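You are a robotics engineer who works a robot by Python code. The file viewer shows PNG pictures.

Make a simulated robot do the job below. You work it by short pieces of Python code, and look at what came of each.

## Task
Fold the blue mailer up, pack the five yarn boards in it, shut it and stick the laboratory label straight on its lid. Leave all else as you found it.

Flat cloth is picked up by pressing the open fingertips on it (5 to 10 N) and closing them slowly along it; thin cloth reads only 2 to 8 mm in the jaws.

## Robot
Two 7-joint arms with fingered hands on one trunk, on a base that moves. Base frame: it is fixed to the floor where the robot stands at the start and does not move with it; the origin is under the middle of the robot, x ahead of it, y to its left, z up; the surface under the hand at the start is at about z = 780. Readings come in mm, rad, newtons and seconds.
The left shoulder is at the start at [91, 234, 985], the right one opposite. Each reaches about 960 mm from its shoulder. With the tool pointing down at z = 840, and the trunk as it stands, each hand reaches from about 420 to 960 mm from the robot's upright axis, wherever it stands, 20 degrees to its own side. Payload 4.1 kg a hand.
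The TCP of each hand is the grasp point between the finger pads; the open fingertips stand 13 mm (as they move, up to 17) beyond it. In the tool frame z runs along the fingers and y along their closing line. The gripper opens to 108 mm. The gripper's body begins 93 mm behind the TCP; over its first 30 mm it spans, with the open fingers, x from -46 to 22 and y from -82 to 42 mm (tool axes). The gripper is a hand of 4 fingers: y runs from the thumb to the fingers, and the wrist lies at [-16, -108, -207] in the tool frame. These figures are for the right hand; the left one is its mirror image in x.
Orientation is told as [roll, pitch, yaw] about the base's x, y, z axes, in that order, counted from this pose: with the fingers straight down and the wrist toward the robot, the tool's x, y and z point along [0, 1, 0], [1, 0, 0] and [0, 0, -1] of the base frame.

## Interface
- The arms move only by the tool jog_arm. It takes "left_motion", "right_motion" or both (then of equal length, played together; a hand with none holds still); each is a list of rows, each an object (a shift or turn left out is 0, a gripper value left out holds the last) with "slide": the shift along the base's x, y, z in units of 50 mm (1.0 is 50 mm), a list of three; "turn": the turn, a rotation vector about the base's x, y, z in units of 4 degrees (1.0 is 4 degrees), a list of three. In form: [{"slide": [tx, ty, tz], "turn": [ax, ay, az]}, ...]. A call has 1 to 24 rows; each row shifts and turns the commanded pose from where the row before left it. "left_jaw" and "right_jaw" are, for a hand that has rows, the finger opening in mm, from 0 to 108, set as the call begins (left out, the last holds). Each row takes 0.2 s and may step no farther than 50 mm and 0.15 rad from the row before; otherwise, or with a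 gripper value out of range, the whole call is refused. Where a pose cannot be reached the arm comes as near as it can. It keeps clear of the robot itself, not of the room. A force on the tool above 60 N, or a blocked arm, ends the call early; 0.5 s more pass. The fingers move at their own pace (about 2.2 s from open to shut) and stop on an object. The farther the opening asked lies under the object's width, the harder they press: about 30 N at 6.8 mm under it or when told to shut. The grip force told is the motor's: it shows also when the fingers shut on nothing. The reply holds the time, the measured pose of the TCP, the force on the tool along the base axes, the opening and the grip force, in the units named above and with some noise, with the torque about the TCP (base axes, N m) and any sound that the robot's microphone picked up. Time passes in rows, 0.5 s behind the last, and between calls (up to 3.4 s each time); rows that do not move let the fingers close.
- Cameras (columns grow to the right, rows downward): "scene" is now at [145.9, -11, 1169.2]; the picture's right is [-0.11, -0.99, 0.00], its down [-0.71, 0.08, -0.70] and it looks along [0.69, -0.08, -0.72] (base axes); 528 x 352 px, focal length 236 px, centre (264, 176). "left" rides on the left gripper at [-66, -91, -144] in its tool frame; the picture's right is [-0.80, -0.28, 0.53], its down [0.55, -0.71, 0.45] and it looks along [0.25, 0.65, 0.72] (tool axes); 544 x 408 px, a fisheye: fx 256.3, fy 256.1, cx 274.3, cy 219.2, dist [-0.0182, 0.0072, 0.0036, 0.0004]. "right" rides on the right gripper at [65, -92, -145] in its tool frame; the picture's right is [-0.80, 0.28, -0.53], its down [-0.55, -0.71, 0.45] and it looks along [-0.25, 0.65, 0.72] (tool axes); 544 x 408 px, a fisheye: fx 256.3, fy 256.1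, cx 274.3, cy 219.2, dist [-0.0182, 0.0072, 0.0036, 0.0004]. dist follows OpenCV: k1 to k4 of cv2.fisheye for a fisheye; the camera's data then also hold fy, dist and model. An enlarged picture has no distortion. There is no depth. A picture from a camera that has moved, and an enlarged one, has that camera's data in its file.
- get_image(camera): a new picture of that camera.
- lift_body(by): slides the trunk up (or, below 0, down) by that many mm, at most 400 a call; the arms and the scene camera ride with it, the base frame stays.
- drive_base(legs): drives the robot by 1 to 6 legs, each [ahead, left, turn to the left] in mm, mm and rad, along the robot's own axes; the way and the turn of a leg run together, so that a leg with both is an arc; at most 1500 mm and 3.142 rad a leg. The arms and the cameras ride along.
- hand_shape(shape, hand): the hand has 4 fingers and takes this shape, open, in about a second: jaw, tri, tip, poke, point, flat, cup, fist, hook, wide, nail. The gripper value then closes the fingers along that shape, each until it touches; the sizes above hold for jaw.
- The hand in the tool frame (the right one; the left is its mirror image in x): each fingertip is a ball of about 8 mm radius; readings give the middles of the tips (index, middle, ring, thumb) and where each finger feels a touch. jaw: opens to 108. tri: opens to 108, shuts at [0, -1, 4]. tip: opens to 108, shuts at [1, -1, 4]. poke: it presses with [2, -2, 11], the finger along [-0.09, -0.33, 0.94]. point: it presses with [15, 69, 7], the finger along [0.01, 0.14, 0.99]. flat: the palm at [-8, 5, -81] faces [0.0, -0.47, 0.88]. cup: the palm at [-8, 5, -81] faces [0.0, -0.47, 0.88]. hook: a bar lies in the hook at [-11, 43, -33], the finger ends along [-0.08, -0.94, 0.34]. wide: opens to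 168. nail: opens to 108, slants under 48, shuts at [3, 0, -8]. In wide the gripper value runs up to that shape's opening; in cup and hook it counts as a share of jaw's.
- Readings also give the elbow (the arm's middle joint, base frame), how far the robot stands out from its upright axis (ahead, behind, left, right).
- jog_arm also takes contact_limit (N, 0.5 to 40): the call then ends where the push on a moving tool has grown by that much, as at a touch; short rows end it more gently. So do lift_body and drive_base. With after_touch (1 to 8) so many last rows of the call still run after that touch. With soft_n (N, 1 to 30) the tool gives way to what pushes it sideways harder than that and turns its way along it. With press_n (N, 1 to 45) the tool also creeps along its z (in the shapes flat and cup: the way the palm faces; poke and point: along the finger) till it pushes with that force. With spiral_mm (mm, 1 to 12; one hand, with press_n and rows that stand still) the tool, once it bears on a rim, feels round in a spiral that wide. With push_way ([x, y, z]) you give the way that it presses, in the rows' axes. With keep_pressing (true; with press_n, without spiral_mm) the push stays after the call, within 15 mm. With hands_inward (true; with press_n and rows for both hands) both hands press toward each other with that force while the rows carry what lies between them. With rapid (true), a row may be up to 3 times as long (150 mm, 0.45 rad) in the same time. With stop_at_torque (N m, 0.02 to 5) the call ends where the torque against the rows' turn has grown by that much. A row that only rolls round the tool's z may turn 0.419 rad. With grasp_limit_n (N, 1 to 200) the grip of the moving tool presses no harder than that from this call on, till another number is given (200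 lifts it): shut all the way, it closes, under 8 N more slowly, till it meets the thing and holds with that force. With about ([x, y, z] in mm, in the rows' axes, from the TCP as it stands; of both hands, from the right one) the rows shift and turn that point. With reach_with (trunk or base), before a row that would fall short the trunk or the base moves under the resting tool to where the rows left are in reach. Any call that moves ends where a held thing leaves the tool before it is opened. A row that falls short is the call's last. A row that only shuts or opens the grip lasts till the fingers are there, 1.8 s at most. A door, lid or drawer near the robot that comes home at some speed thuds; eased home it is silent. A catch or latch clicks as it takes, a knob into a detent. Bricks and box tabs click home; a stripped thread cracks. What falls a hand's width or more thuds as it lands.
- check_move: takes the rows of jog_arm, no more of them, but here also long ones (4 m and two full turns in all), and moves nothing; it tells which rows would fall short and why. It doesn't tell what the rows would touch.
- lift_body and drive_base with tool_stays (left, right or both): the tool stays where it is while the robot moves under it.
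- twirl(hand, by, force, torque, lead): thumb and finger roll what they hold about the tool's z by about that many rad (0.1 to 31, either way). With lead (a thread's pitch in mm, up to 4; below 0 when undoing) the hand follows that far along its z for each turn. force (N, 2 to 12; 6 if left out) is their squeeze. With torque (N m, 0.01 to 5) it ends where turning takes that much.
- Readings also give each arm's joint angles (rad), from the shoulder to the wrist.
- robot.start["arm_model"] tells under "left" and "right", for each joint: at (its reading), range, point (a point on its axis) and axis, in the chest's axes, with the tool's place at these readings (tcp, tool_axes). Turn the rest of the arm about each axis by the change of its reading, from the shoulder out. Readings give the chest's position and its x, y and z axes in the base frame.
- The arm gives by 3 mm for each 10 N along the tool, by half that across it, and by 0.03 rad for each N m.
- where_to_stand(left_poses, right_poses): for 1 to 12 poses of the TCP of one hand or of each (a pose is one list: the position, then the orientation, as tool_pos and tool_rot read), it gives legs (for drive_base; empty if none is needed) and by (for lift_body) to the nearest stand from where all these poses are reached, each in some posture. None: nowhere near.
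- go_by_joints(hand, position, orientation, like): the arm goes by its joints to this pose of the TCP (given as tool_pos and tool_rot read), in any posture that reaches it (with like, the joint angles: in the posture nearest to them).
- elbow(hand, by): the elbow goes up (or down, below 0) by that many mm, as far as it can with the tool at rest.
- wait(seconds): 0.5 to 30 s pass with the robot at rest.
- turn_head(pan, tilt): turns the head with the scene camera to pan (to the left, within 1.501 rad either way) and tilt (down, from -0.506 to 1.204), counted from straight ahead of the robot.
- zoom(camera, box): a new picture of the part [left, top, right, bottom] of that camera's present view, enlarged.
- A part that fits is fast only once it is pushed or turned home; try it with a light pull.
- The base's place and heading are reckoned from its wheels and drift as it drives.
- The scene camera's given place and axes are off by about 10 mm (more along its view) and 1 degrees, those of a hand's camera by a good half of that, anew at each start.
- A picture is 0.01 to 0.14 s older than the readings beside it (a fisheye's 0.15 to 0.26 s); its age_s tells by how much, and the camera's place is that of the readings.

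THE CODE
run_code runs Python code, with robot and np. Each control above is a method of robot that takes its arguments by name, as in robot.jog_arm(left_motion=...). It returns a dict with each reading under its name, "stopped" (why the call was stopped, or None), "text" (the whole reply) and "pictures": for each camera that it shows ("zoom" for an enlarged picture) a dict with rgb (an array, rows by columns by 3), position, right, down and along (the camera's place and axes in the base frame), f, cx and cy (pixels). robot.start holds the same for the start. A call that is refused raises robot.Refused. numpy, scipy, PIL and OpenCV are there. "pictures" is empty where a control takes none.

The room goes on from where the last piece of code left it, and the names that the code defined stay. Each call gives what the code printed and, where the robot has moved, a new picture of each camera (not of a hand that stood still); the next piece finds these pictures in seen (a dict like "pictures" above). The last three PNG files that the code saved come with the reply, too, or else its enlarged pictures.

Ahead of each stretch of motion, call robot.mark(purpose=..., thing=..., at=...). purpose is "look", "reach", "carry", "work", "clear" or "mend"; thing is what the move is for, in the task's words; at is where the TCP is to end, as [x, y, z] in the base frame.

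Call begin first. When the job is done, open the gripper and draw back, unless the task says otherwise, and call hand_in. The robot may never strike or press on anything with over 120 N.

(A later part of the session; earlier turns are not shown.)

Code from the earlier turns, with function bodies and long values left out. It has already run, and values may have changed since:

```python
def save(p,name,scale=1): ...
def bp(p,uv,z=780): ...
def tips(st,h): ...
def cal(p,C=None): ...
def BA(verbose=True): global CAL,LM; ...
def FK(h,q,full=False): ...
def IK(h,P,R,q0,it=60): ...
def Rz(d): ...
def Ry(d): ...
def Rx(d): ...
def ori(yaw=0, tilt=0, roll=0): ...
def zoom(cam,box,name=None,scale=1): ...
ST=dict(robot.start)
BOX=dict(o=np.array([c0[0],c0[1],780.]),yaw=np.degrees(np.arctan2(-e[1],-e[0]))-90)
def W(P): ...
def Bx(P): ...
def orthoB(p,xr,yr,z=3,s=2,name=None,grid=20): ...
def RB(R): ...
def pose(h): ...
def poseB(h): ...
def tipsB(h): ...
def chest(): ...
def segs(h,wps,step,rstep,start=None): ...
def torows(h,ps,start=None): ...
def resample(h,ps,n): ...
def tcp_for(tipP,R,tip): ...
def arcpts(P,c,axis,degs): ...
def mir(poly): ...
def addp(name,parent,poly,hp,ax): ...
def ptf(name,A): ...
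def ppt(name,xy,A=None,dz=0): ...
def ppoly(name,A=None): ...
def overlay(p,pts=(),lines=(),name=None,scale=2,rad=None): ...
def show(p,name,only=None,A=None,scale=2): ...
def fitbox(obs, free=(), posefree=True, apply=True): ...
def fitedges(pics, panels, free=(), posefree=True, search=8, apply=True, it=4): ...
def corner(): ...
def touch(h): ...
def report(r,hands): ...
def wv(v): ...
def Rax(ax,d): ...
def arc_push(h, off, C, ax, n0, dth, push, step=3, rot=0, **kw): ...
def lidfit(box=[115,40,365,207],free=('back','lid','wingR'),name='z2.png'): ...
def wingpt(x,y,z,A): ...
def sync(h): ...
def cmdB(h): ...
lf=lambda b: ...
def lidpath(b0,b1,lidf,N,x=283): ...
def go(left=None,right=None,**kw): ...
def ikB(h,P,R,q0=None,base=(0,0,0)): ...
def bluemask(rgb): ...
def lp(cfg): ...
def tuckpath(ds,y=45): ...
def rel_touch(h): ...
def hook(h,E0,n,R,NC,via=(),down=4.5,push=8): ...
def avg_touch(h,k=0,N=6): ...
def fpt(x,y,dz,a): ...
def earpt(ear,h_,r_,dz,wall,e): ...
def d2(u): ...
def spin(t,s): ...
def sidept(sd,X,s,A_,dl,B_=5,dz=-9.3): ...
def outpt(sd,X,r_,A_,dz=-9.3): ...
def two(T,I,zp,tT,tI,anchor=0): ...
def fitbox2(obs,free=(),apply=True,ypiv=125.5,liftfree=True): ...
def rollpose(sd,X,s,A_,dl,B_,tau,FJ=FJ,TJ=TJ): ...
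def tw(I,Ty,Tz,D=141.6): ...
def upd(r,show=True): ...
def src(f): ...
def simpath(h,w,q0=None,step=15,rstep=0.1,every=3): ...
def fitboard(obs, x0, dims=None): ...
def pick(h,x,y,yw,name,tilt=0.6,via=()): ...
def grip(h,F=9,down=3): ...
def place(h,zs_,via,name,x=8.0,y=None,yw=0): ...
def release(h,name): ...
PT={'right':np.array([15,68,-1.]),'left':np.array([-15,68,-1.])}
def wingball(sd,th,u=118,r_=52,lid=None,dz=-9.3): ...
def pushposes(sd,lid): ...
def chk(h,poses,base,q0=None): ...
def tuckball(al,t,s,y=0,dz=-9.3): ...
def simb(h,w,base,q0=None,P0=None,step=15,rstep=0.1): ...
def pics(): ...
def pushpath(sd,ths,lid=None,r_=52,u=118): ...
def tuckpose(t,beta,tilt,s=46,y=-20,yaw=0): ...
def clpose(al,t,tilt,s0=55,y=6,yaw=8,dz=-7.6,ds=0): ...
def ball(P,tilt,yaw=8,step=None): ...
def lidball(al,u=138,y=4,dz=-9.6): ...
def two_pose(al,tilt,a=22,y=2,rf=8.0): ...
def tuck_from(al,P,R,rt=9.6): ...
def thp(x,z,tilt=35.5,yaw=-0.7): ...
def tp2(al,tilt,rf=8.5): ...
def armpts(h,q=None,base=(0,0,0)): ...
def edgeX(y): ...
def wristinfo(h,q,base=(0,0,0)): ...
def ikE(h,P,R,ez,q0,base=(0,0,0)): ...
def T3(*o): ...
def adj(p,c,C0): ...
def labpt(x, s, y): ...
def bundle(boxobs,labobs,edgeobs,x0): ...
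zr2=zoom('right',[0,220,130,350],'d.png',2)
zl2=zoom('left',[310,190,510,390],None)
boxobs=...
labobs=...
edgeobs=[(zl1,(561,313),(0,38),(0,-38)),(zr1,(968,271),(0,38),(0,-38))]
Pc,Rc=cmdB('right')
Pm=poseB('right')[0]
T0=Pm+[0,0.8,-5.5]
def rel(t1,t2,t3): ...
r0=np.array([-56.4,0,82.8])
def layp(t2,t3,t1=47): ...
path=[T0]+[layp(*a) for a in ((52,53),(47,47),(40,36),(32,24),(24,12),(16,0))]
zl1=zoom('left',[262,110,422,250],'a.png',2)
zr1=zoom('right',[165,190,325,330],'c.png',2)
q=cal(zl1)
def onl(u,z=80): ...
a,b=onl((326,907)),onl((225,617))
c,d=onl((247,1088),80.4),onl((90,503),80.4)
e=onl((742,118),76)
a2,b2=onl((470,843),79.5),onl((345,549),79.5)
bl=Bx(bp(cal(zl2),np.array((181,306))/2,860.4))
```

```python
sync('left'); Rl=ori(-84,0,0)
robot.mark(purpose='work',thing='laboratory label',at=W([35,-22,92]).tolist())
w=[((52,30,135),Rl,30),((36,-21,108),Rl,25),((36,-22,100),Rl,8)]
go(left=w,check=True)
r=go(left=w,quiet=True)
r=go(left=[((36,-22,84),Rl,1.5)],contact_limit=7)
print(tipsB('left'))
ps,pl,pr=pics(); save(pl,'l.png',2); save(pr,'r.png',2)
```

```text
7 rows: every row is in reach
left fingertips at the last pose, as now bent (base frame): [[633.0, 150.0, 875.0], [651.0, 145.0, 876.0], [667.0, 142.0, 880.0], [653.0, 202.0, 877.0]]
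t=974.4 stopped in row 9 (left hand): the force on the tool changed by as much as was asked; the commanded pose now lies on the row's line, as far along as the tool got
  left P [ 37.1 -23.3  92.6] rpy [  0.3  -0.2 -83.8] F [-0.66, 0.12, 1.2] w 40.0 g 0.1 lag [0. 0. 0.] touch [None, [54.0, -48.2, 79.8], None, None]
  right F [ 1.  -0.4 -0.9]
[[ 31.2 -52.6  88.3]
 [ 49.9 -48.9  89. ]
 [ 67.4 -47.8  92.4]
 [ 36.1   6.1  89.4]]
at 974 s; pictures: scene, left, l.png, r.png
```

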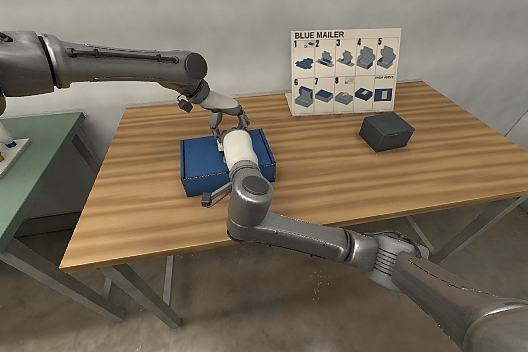

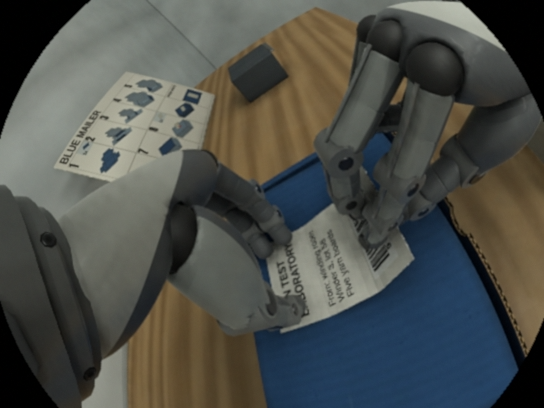

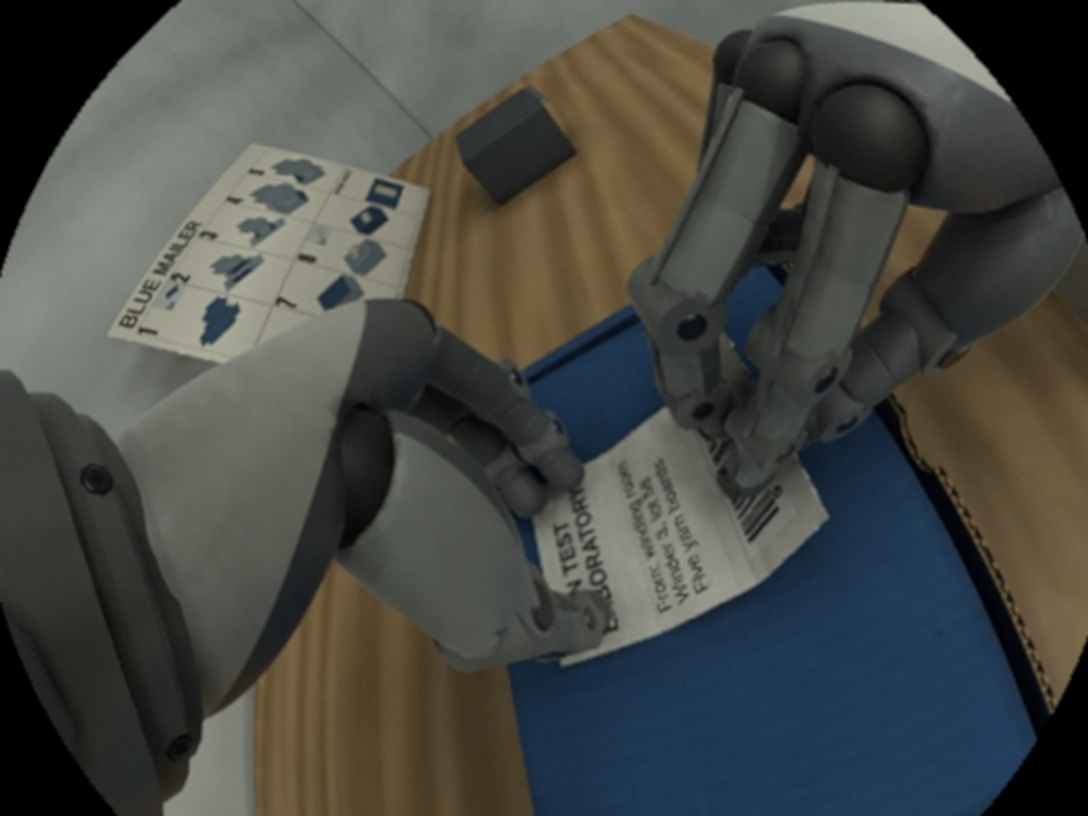

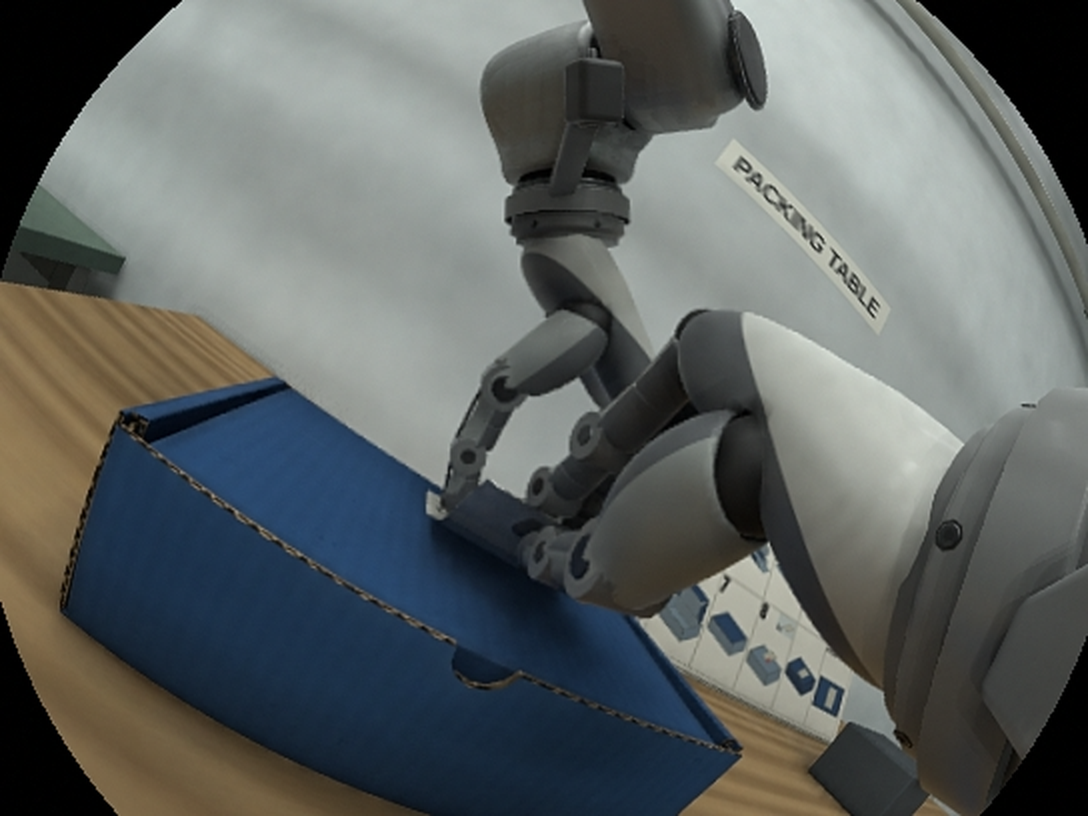

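```python
Pl,Rl=cmdB('left')
r=go(left=[(Pl,Rl)],hold=7,press_n=8,keep_pressing=True)
Pc,Rc=cmdB('right')
P4=layp(5,0); print(P4)
r=go(right=[(P4,Rc,4)],quiet=True)
robot.mark(purpose='clear',thing='laboratory label',at=W([-125,-75,165]).tolist())
r=go(right=[(P4+[0,0,1],Rc)]*2,right_jaw=18,grasp_limit_n=200)
r=go(right=[(P4-28*Rc[:,2]+[-4,0,0],Rc,7)])
ps,pl,pr=pics(); save(pl,'l.png',2); save(pr,'r.png',2)
```

```text
t=976.5 
  left P [ 37.  -23.3  92.1] rpy [  0.5  -0.5 -83.7] F [-0.36, 0.13, 6.98] w 39.9 g 0.0 lag [ 0.1 -0.  -2.1] touch [[26.9, -52.9, 79.6], [54.3, -47.3, 79.6], None, [32.2, 8.6, 79.3]]
  right F [ 0.4 -0.6  0.1]
[-38.3 -14.3 104. ]
t=978.3 
  left F [-0.2  0.8  8. ]
  right P [-38.1 -14.2 105.6] rpy [ -0.2 -48.2  -2.6] F [-0.42, 0.71, 0.7] w 5.1 g 0.0 lag [-0.2 -0.1 -0.6] touch [None, None, None, [-40.0, -13.8, 99.8]]
t=980.6 
  left F [ 1.4 -1.7  8. ]
  right P [-62.  -12.7 122.8] rpy [ -0.2 -48.2  -2.6] F [0.34, 0.94, -0.7] w 21.6 g 0.0 lag [-1.1 -0.5 -0.1] touch [None, None, None, [-71.7, -13.3, 111.3]]
at 981 s; pictures: scene, right, l.png, r.png
```

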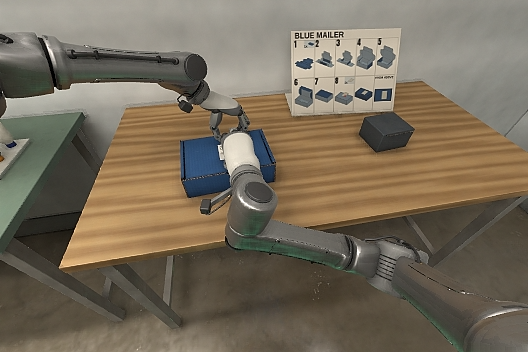

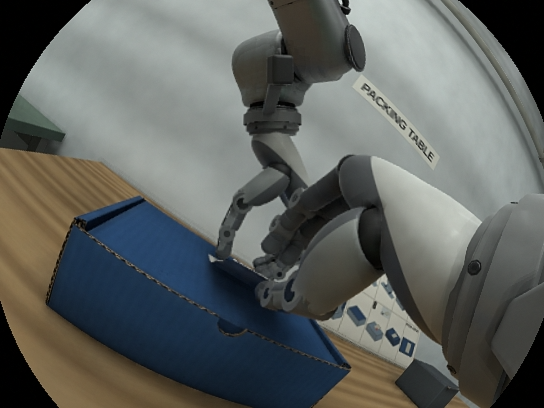

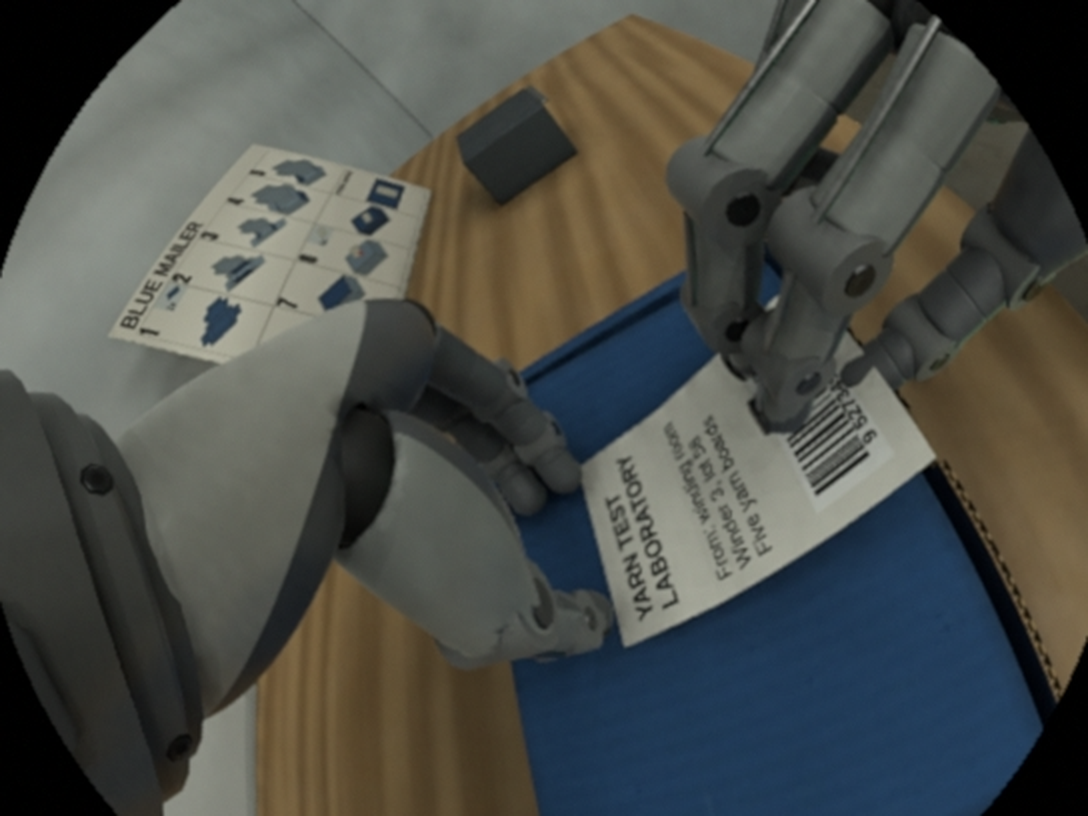

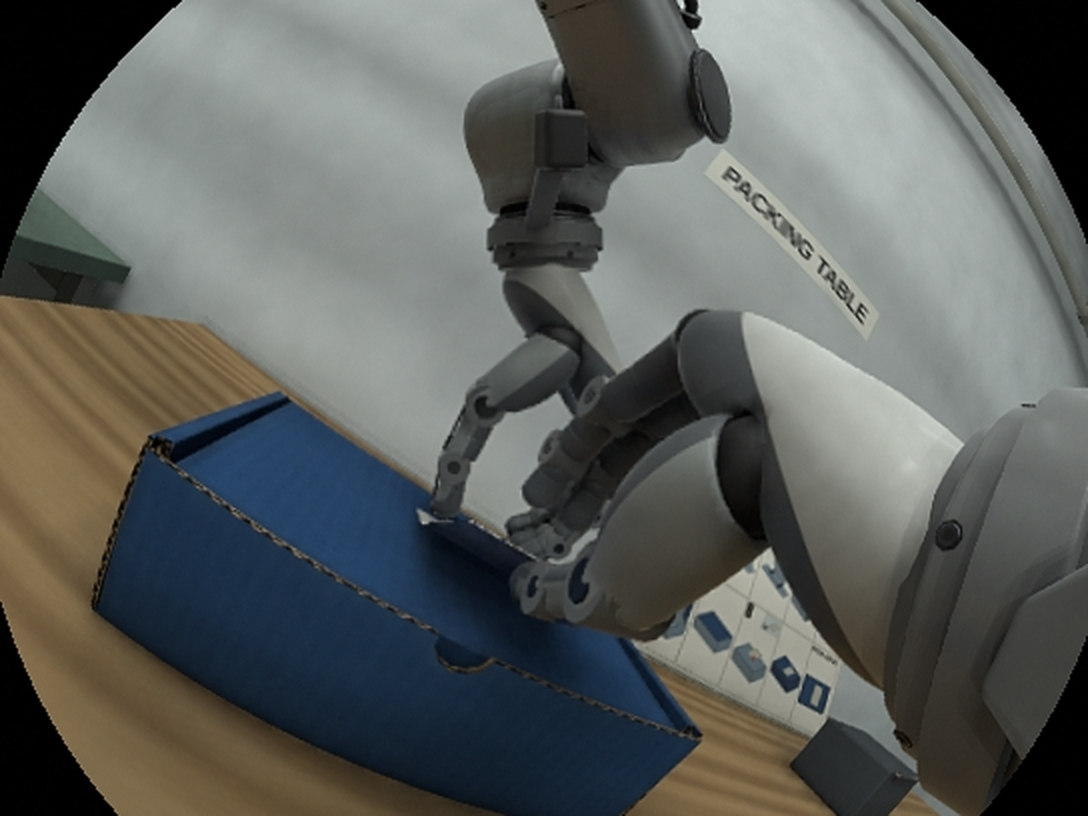

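```python
print(ST['text'])
zl1=zoom('left',[380,140,480,240],'a.png',2)
zr1=zoom('right',[195,230,305,320],'c.png',2)
zl2=zoom('left',[270,150,480,340],'b.png',2)
```

```text
clock: 980.6
left_tool_pos: [648.2, 173.7, 872.2]
left_tool_rot: [0.007, -0.008, -1.755]
left_ft_force: [0.9, -2.0, 8.0]
left_still pressing with: 8
left_ft_torque: [-0.22, 0.0, 0.01]
left_width: 41.8
left_grasp_force: 0.1
left_shape: jaw
left_fingertips: [[-8.0, 26.9, 3.7], [9.1, 28.0, 3.9], [27.5, 27.6, 0.5], [1.9, -27.1, 1.9]]
left_touch: [[-12.2, 28.3, 13.1], [14.2, 26.4, 12.4], -, -]
left_joint angles: [1.679, 0.656, -1.684, 1.353, 2.204, -0.679, -0.585]
left_elbow: [530.5, 569.0, 1190.4]
right_tool_pos: [555.2, 212.4, 902.8]
right_tool_rot: [-0.004, -0.841, -0.337]
right_ft_force: [0.6, 0.8, -0.7]
right_ft_torque: [-0.01, -0.01, 0.01]
right_width: 21.6
right_grasp_force: 0.0
right_shape: tri
right_fingertips: [[8.8, 16.6, 4.3], [-10.3, 16.7, 3.8], [-26.7, -8.1, -59.6], [-1.6, -20.7, 3.3]]
right_touch: [-, -, -, [-1.0, -15.0, 0.5]]
right_joint angles: [0.618, 0.339, -1.018, 2.004, -0.658, -1.358, 1.201]
right_elbow: [137.3, 45.8, 813.9]
right joints allow a turn about the tool's z of: [1.047, -2.443]
trunk travel left (down, up): [-609.0, 331.0]
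robot x, y, heading: [-22.9, 465.4, -0.425]
stands out: [784.0, 289.0, 404.0, 386.0]
chest position: [-18.2, 463.4, 1101.2]
chest axes: [[0.9124, -0.4093, -0.0039], [0.4093, 0.9124, 0.0], [0.0035, -0.0016, 1.0]]
head pan, tilt: [-0.115, 0.794]
at 981 s; pictures: a.png, c.png, b.png
```

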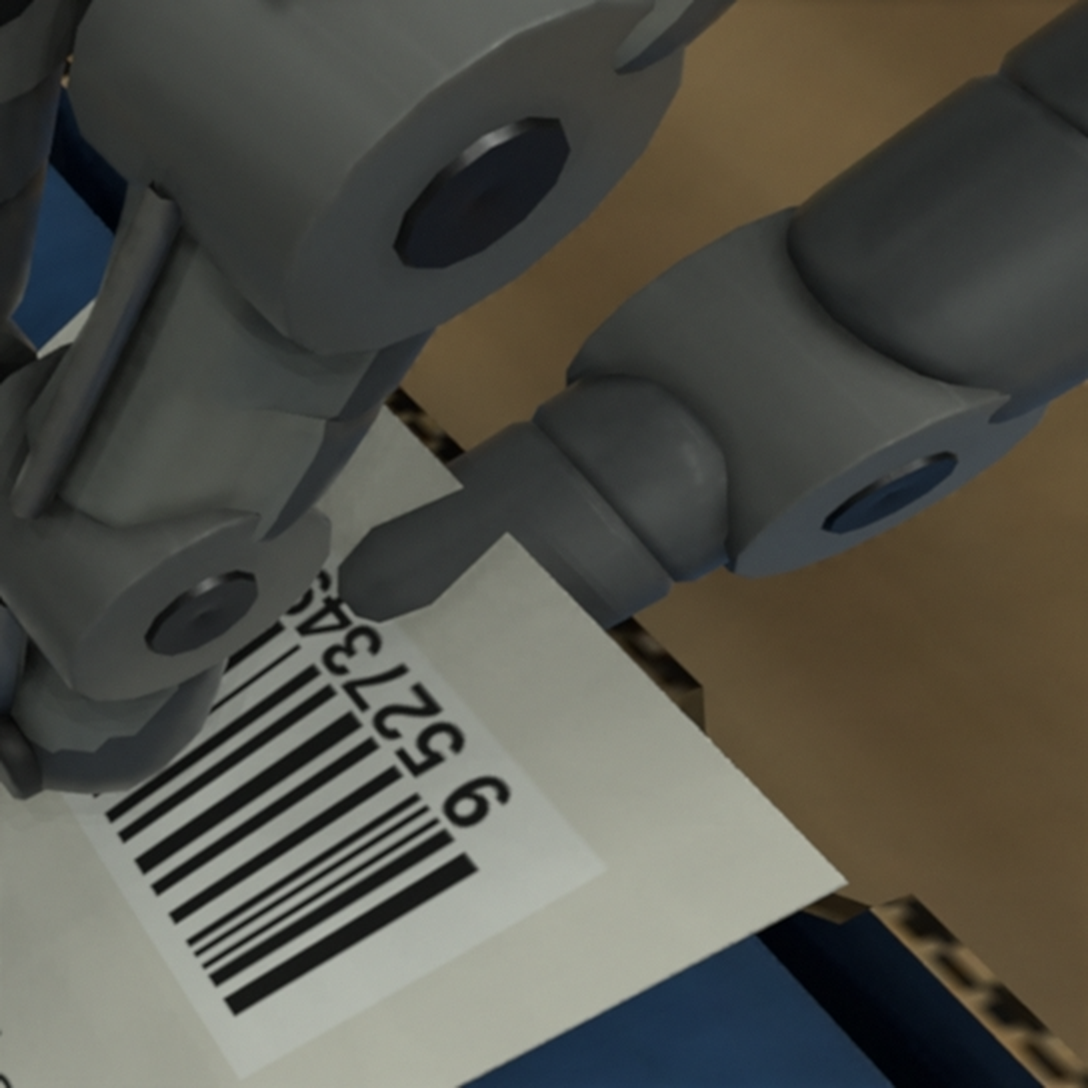

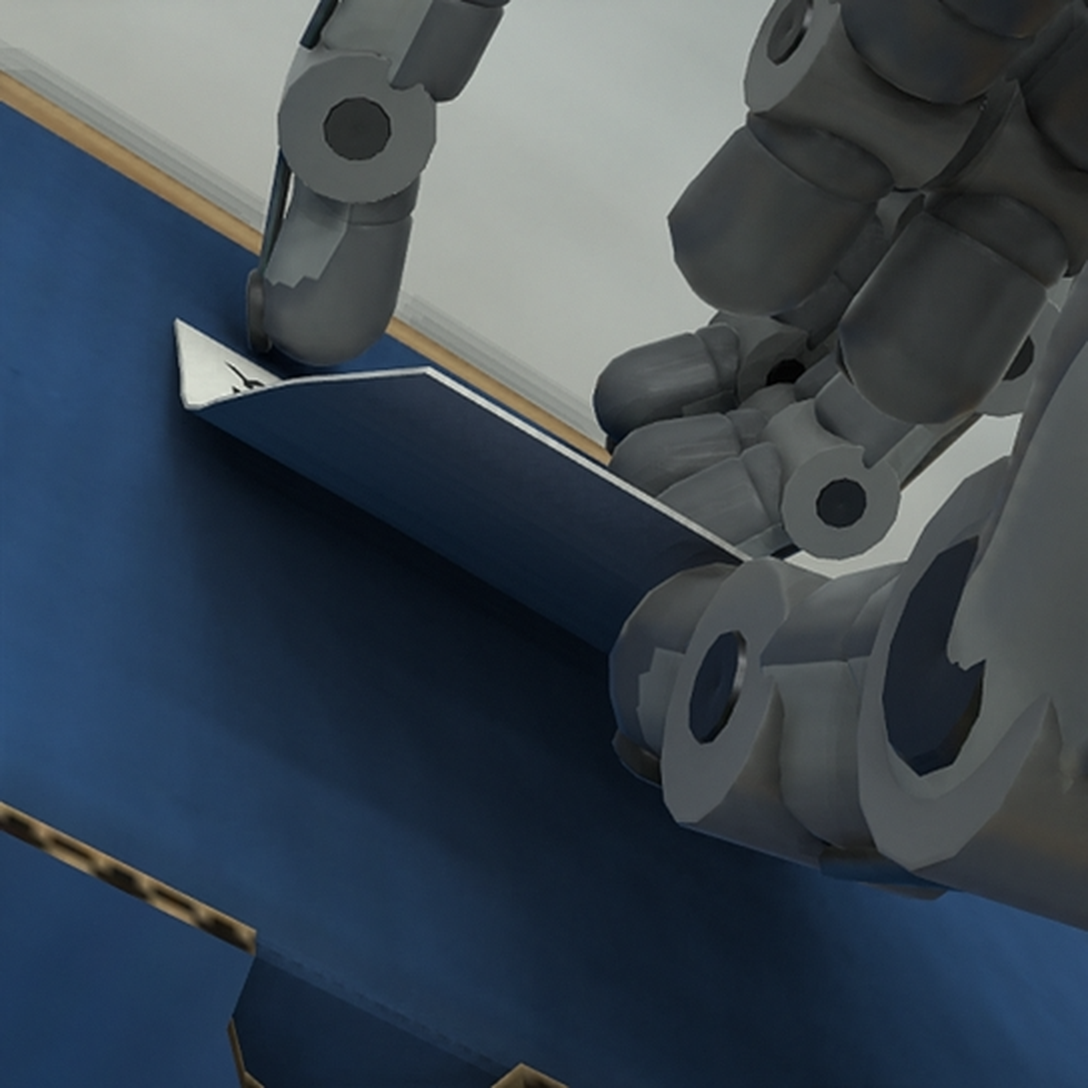

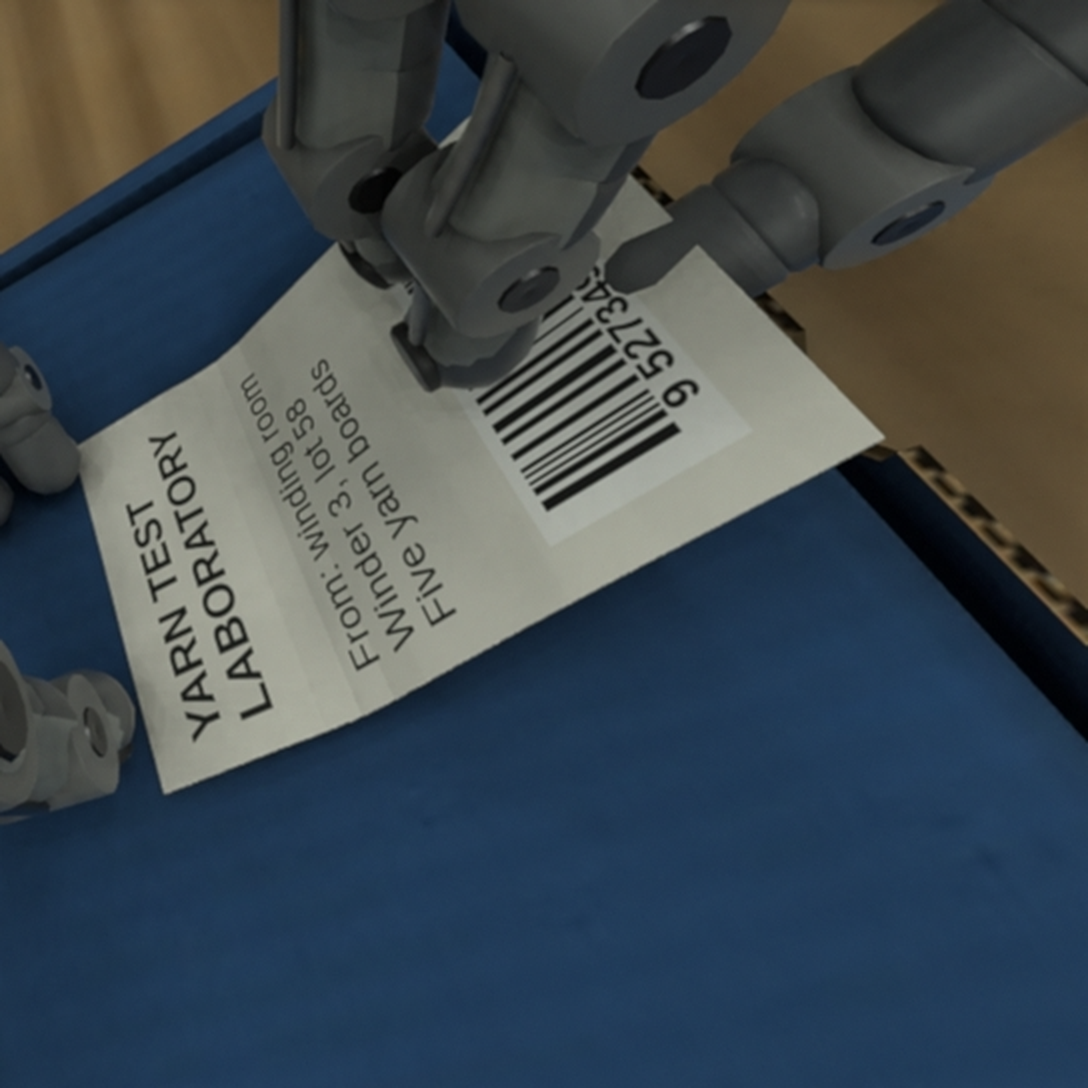

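```python
robot.mark(purpose='mend',thing='laboratory label',at=W([-39,-12,111]).tolist())
sync('left'); Pl,Rl=cmdB('left'); Pc,Rc=cmdB('right')
r=go(left=[(poseB('left')[0]+[8,6,30],Rl,12)],quiet=True)
r=go(right=[(Pc-9*Rc[:,1]+[2,0,4],Rc,3)],right_jaw=0,grasp_limit_n=10,hold=3)
zl2=zoom('left',[270,150,480,340],'a.png',2)
r=go(right=[((-52,-12.5,120),Rc,4),((-39.5,-12,113),Rc,4)],hold=1)
zl1=zoom('left',[250,130,450,310],'b.png',2)
zr1=zoom('right',[165,190,325,330],'c.png',2)
```

```text
t=984.1 
  left F [-0.  -0.1  0.2]
  right P [-66.7 -12.5 119.9] rpy [ -0.2 -48.2  -2.6] F [0.45, -0.61, -0.3] w 5.0 g 10.8 lag [-0.4 -0.4  0.1] touch [[-65.6, -3.0, 116.2], [-67.2, -21.3, 116.8], None, [-67.7, -10.9, 116.3]]
t=986.4 
  left F [0.3 0.1 1.3]
  right P [-38.6 -11.4 112.3] rpy [ -0.2 -48.2  -2.6] F [0.3, -0.64, -0.4] w 1.2 g 9.8 lag [-0.9 -0.6  0.7] touch [[-38.8, -2.5, 108.1], [-40.1, -20.9, 108.3], None, [-38.5, -10.2, 107.4]]
at 986 s; pictures: scene, right, left, a.png, b.png, c.png
```

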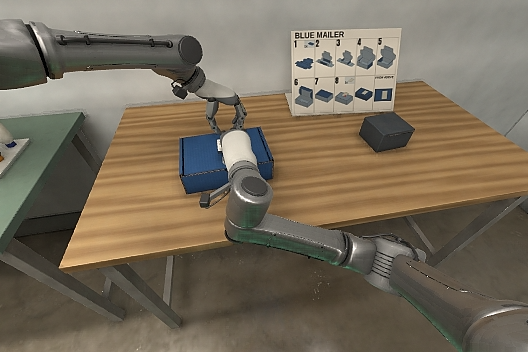

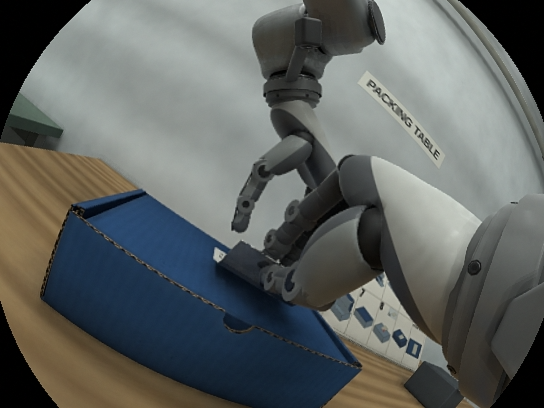

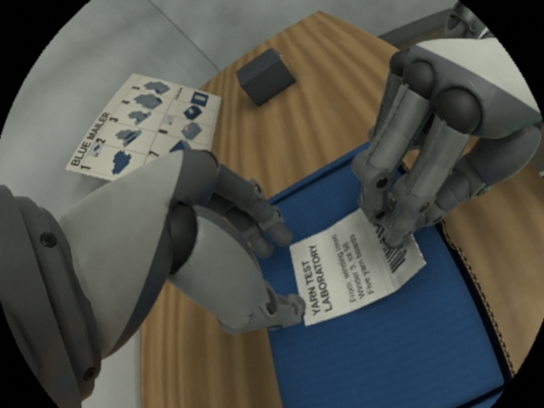

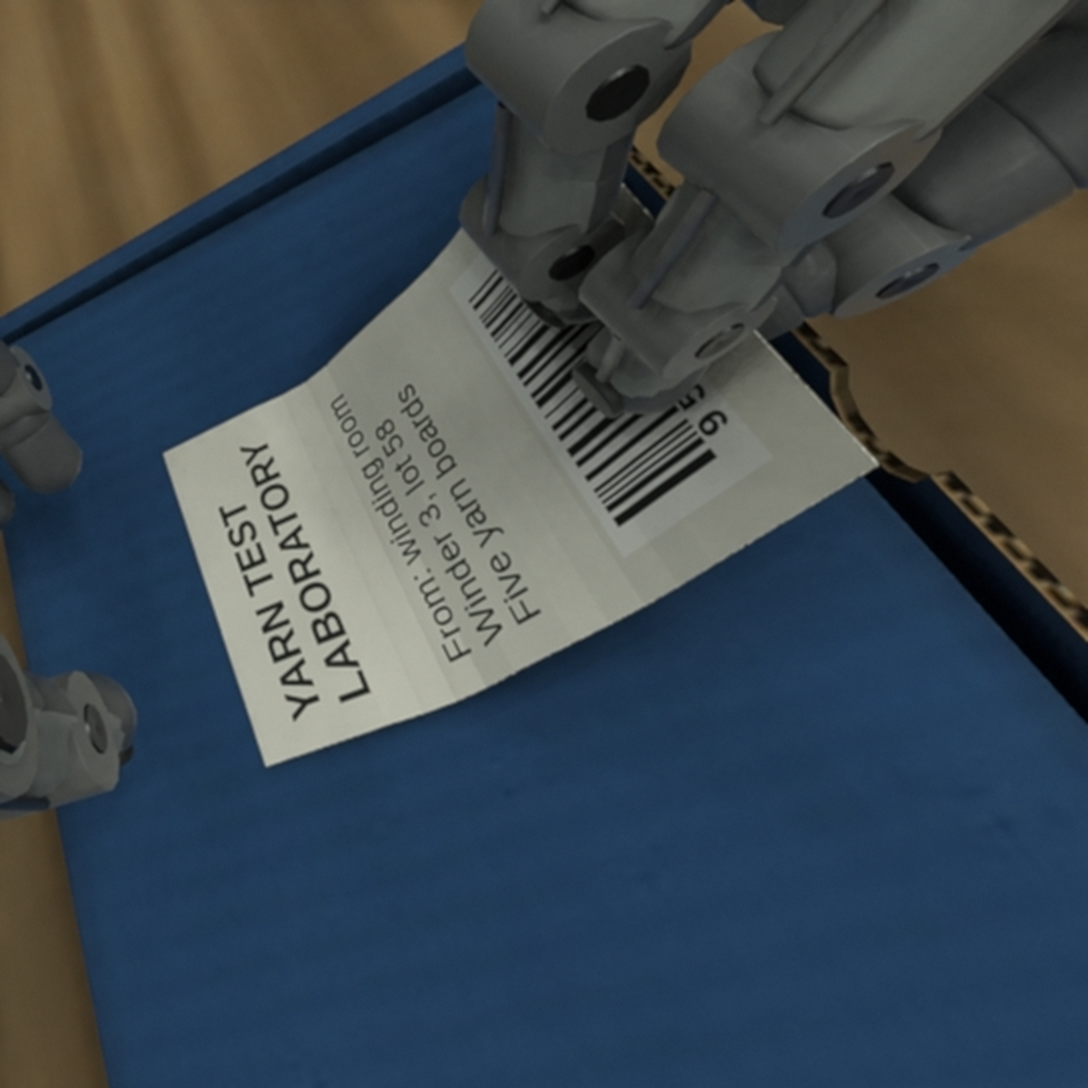

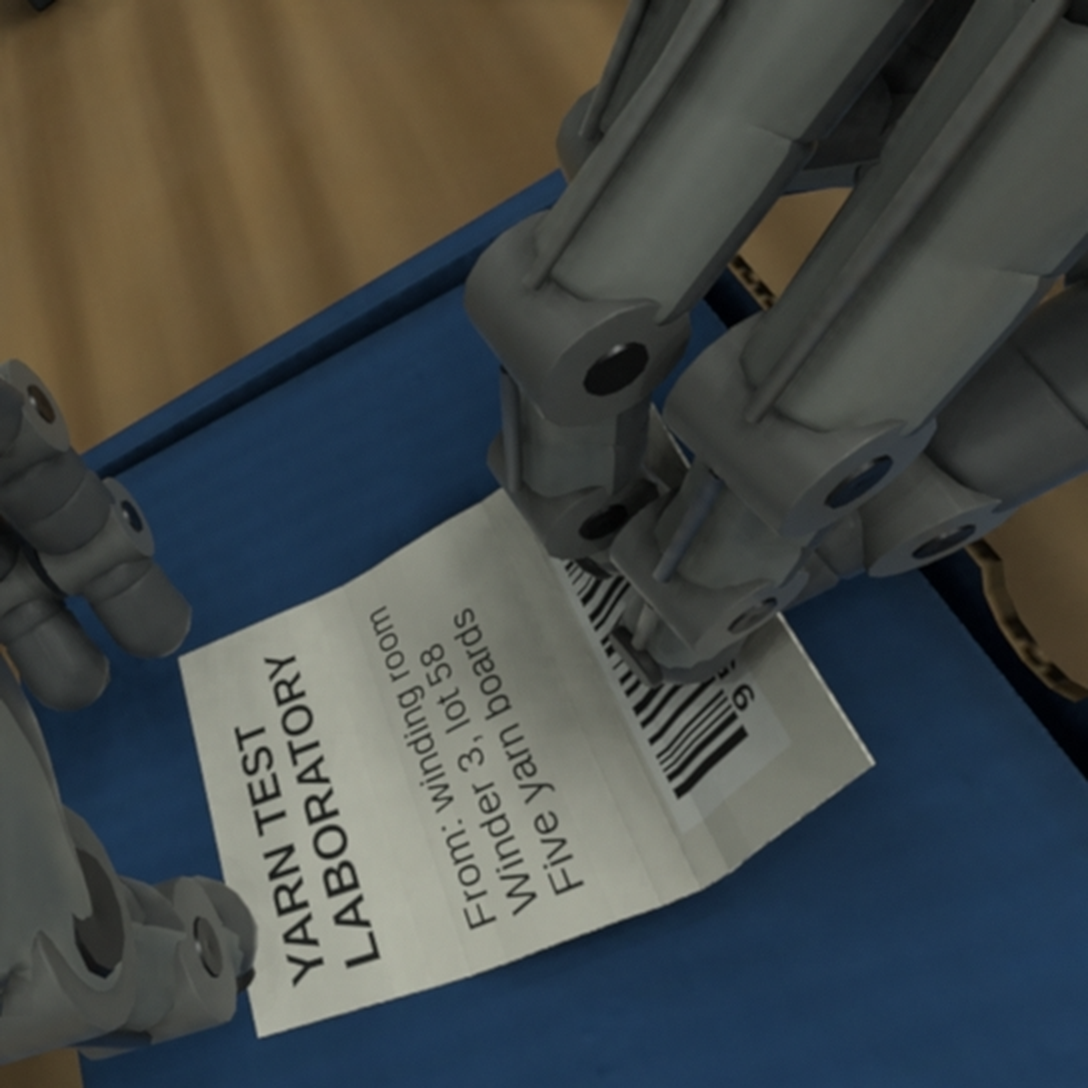

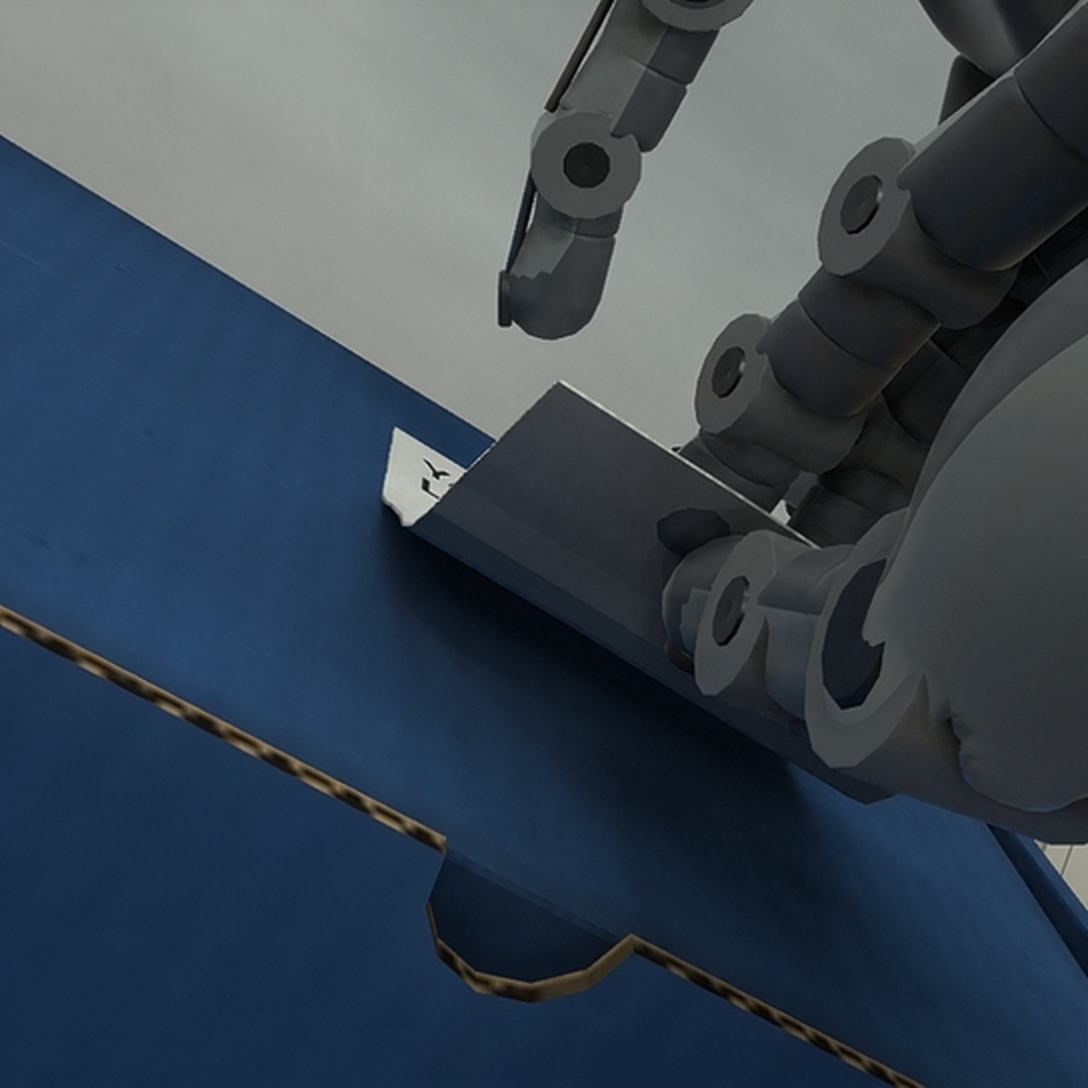

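```python
ps,pl,pr=pics()
def bz(p,u,z): return Bx(bp(cal(p),np.array(u)/2,780+z)).round(1)
print('before: far edge',bz(zl2,(266,766),80),bz(zl2,(163,453),80),'notch L',bz(zl2,(946,473),79),'notch R',bz(zl2,(845,360),79))
print('after: far edge',bz(zl1,(258,1037),80),bz(zl1,(179,657),80),'notch R',bz(zl1,(985,540),79))
orthoB(pl,(-110,110),(-150,150),z=80,s=3.5,name='o.png',grid=20)
save(pl,'l.png',2)
```

```text
before: far edge [24.4 20.2 80. ] [ 22.3 -56.3  80. ] notch L [-97.2  14.4  79. ] notch R [-98.6  -9.1  79. ]
after: far edge [53.7 18.  80. ] [ 49.  -58.5  80. ] notch R [-81.1 -11.3  79. ]
at 986 s; pictures: o.png, l.png
```

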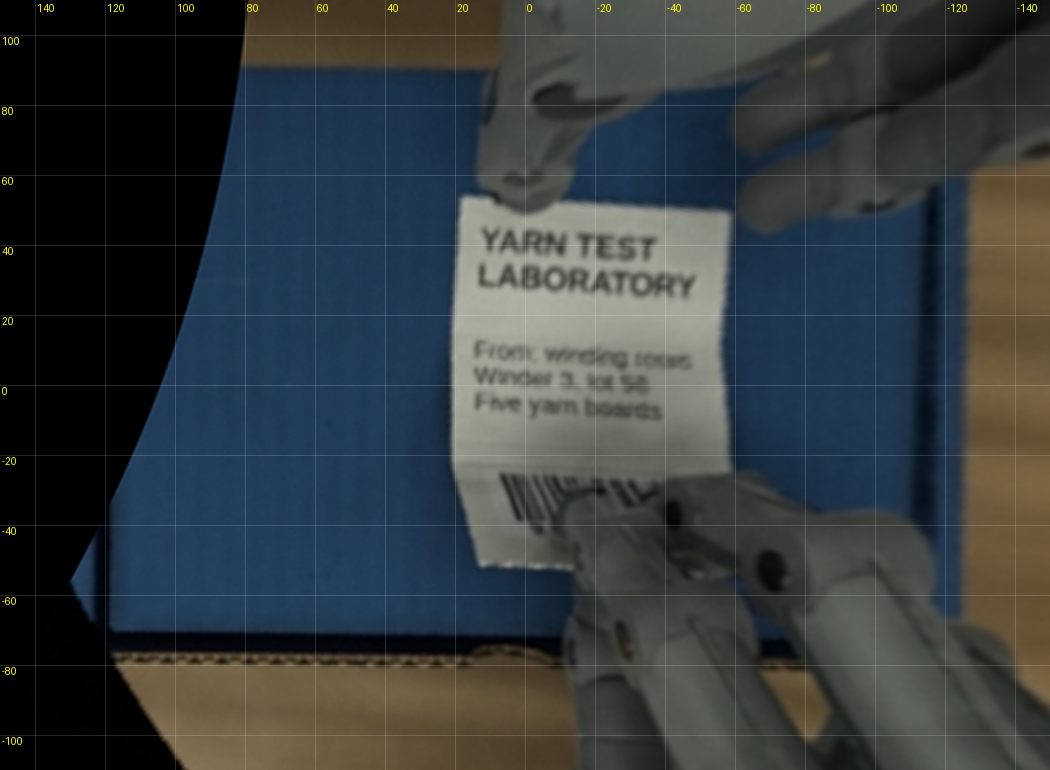

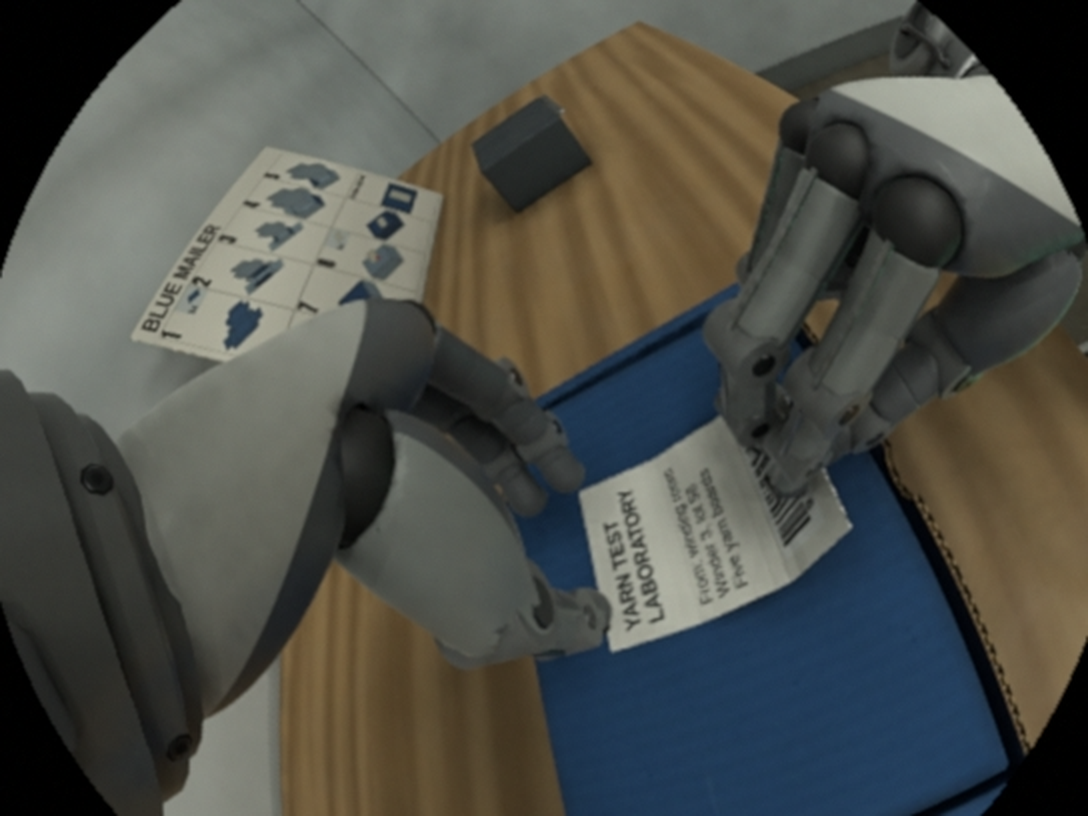

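```python
BOX['o']=W([12,3.0,0])   # the box slid with the label
sync('left'); sync('right')
Rq=ori(-84,8,0)
robot.mark(purpose='mend',thing='lid of the blue mailer',at=W(tcp_for((20,55,86),Rq,PT['left'])).tolist())
r=go(left=[((32,110,150),Rq,35)],quiet=True)
upd(robot.hand_shape(shape='point',hand='left'),False)
PT['left']=np.array(ST['left_fingertips'][0]); print(ST['left_fingertips'])
def lf(P,step=None,R=None):
    R=Rq if R is None else R; w=(tcp_for(P,R,PT['left']),R)
    return w if step is None else w+(step,)
r=go(left=[lf((20,55,97),25)],quiet=True)
r=go(left=[lf((20,55,80),1.5)],contact_limit=4)
print(tipsB('left'))
ps,pl,pr=pics(); save(pl,'l.png',2); save(pr,'r.png',2)
```

```text
[[-15.0, 66.8, 0.5], [11.2, -8.9, -55.0], [26.8, -12.0, -61.1], [-10.7, 37.1, -27.9]]
t=993.7 
  left P [ 27.9 125.4  72. ] rpy [  0.3  -8.4 -84. ] F [-0.14, 0.48, 3.3] w 103.6 g 0.0 lag [ 0.1 -3.  -0.8] touch [[19.8, 56.2, 77.3], None, None, None]
  right F [ 0.6 -0.  -0.4]
[[ 20.2  56.   83. ]
 [ 37.3 142.2 130.8]
 [ 52.5 149.1 138. ]
 [ 19.5  95.4 104.9]]
at 994 s; pictures: scene, left, l.png, r.png
```

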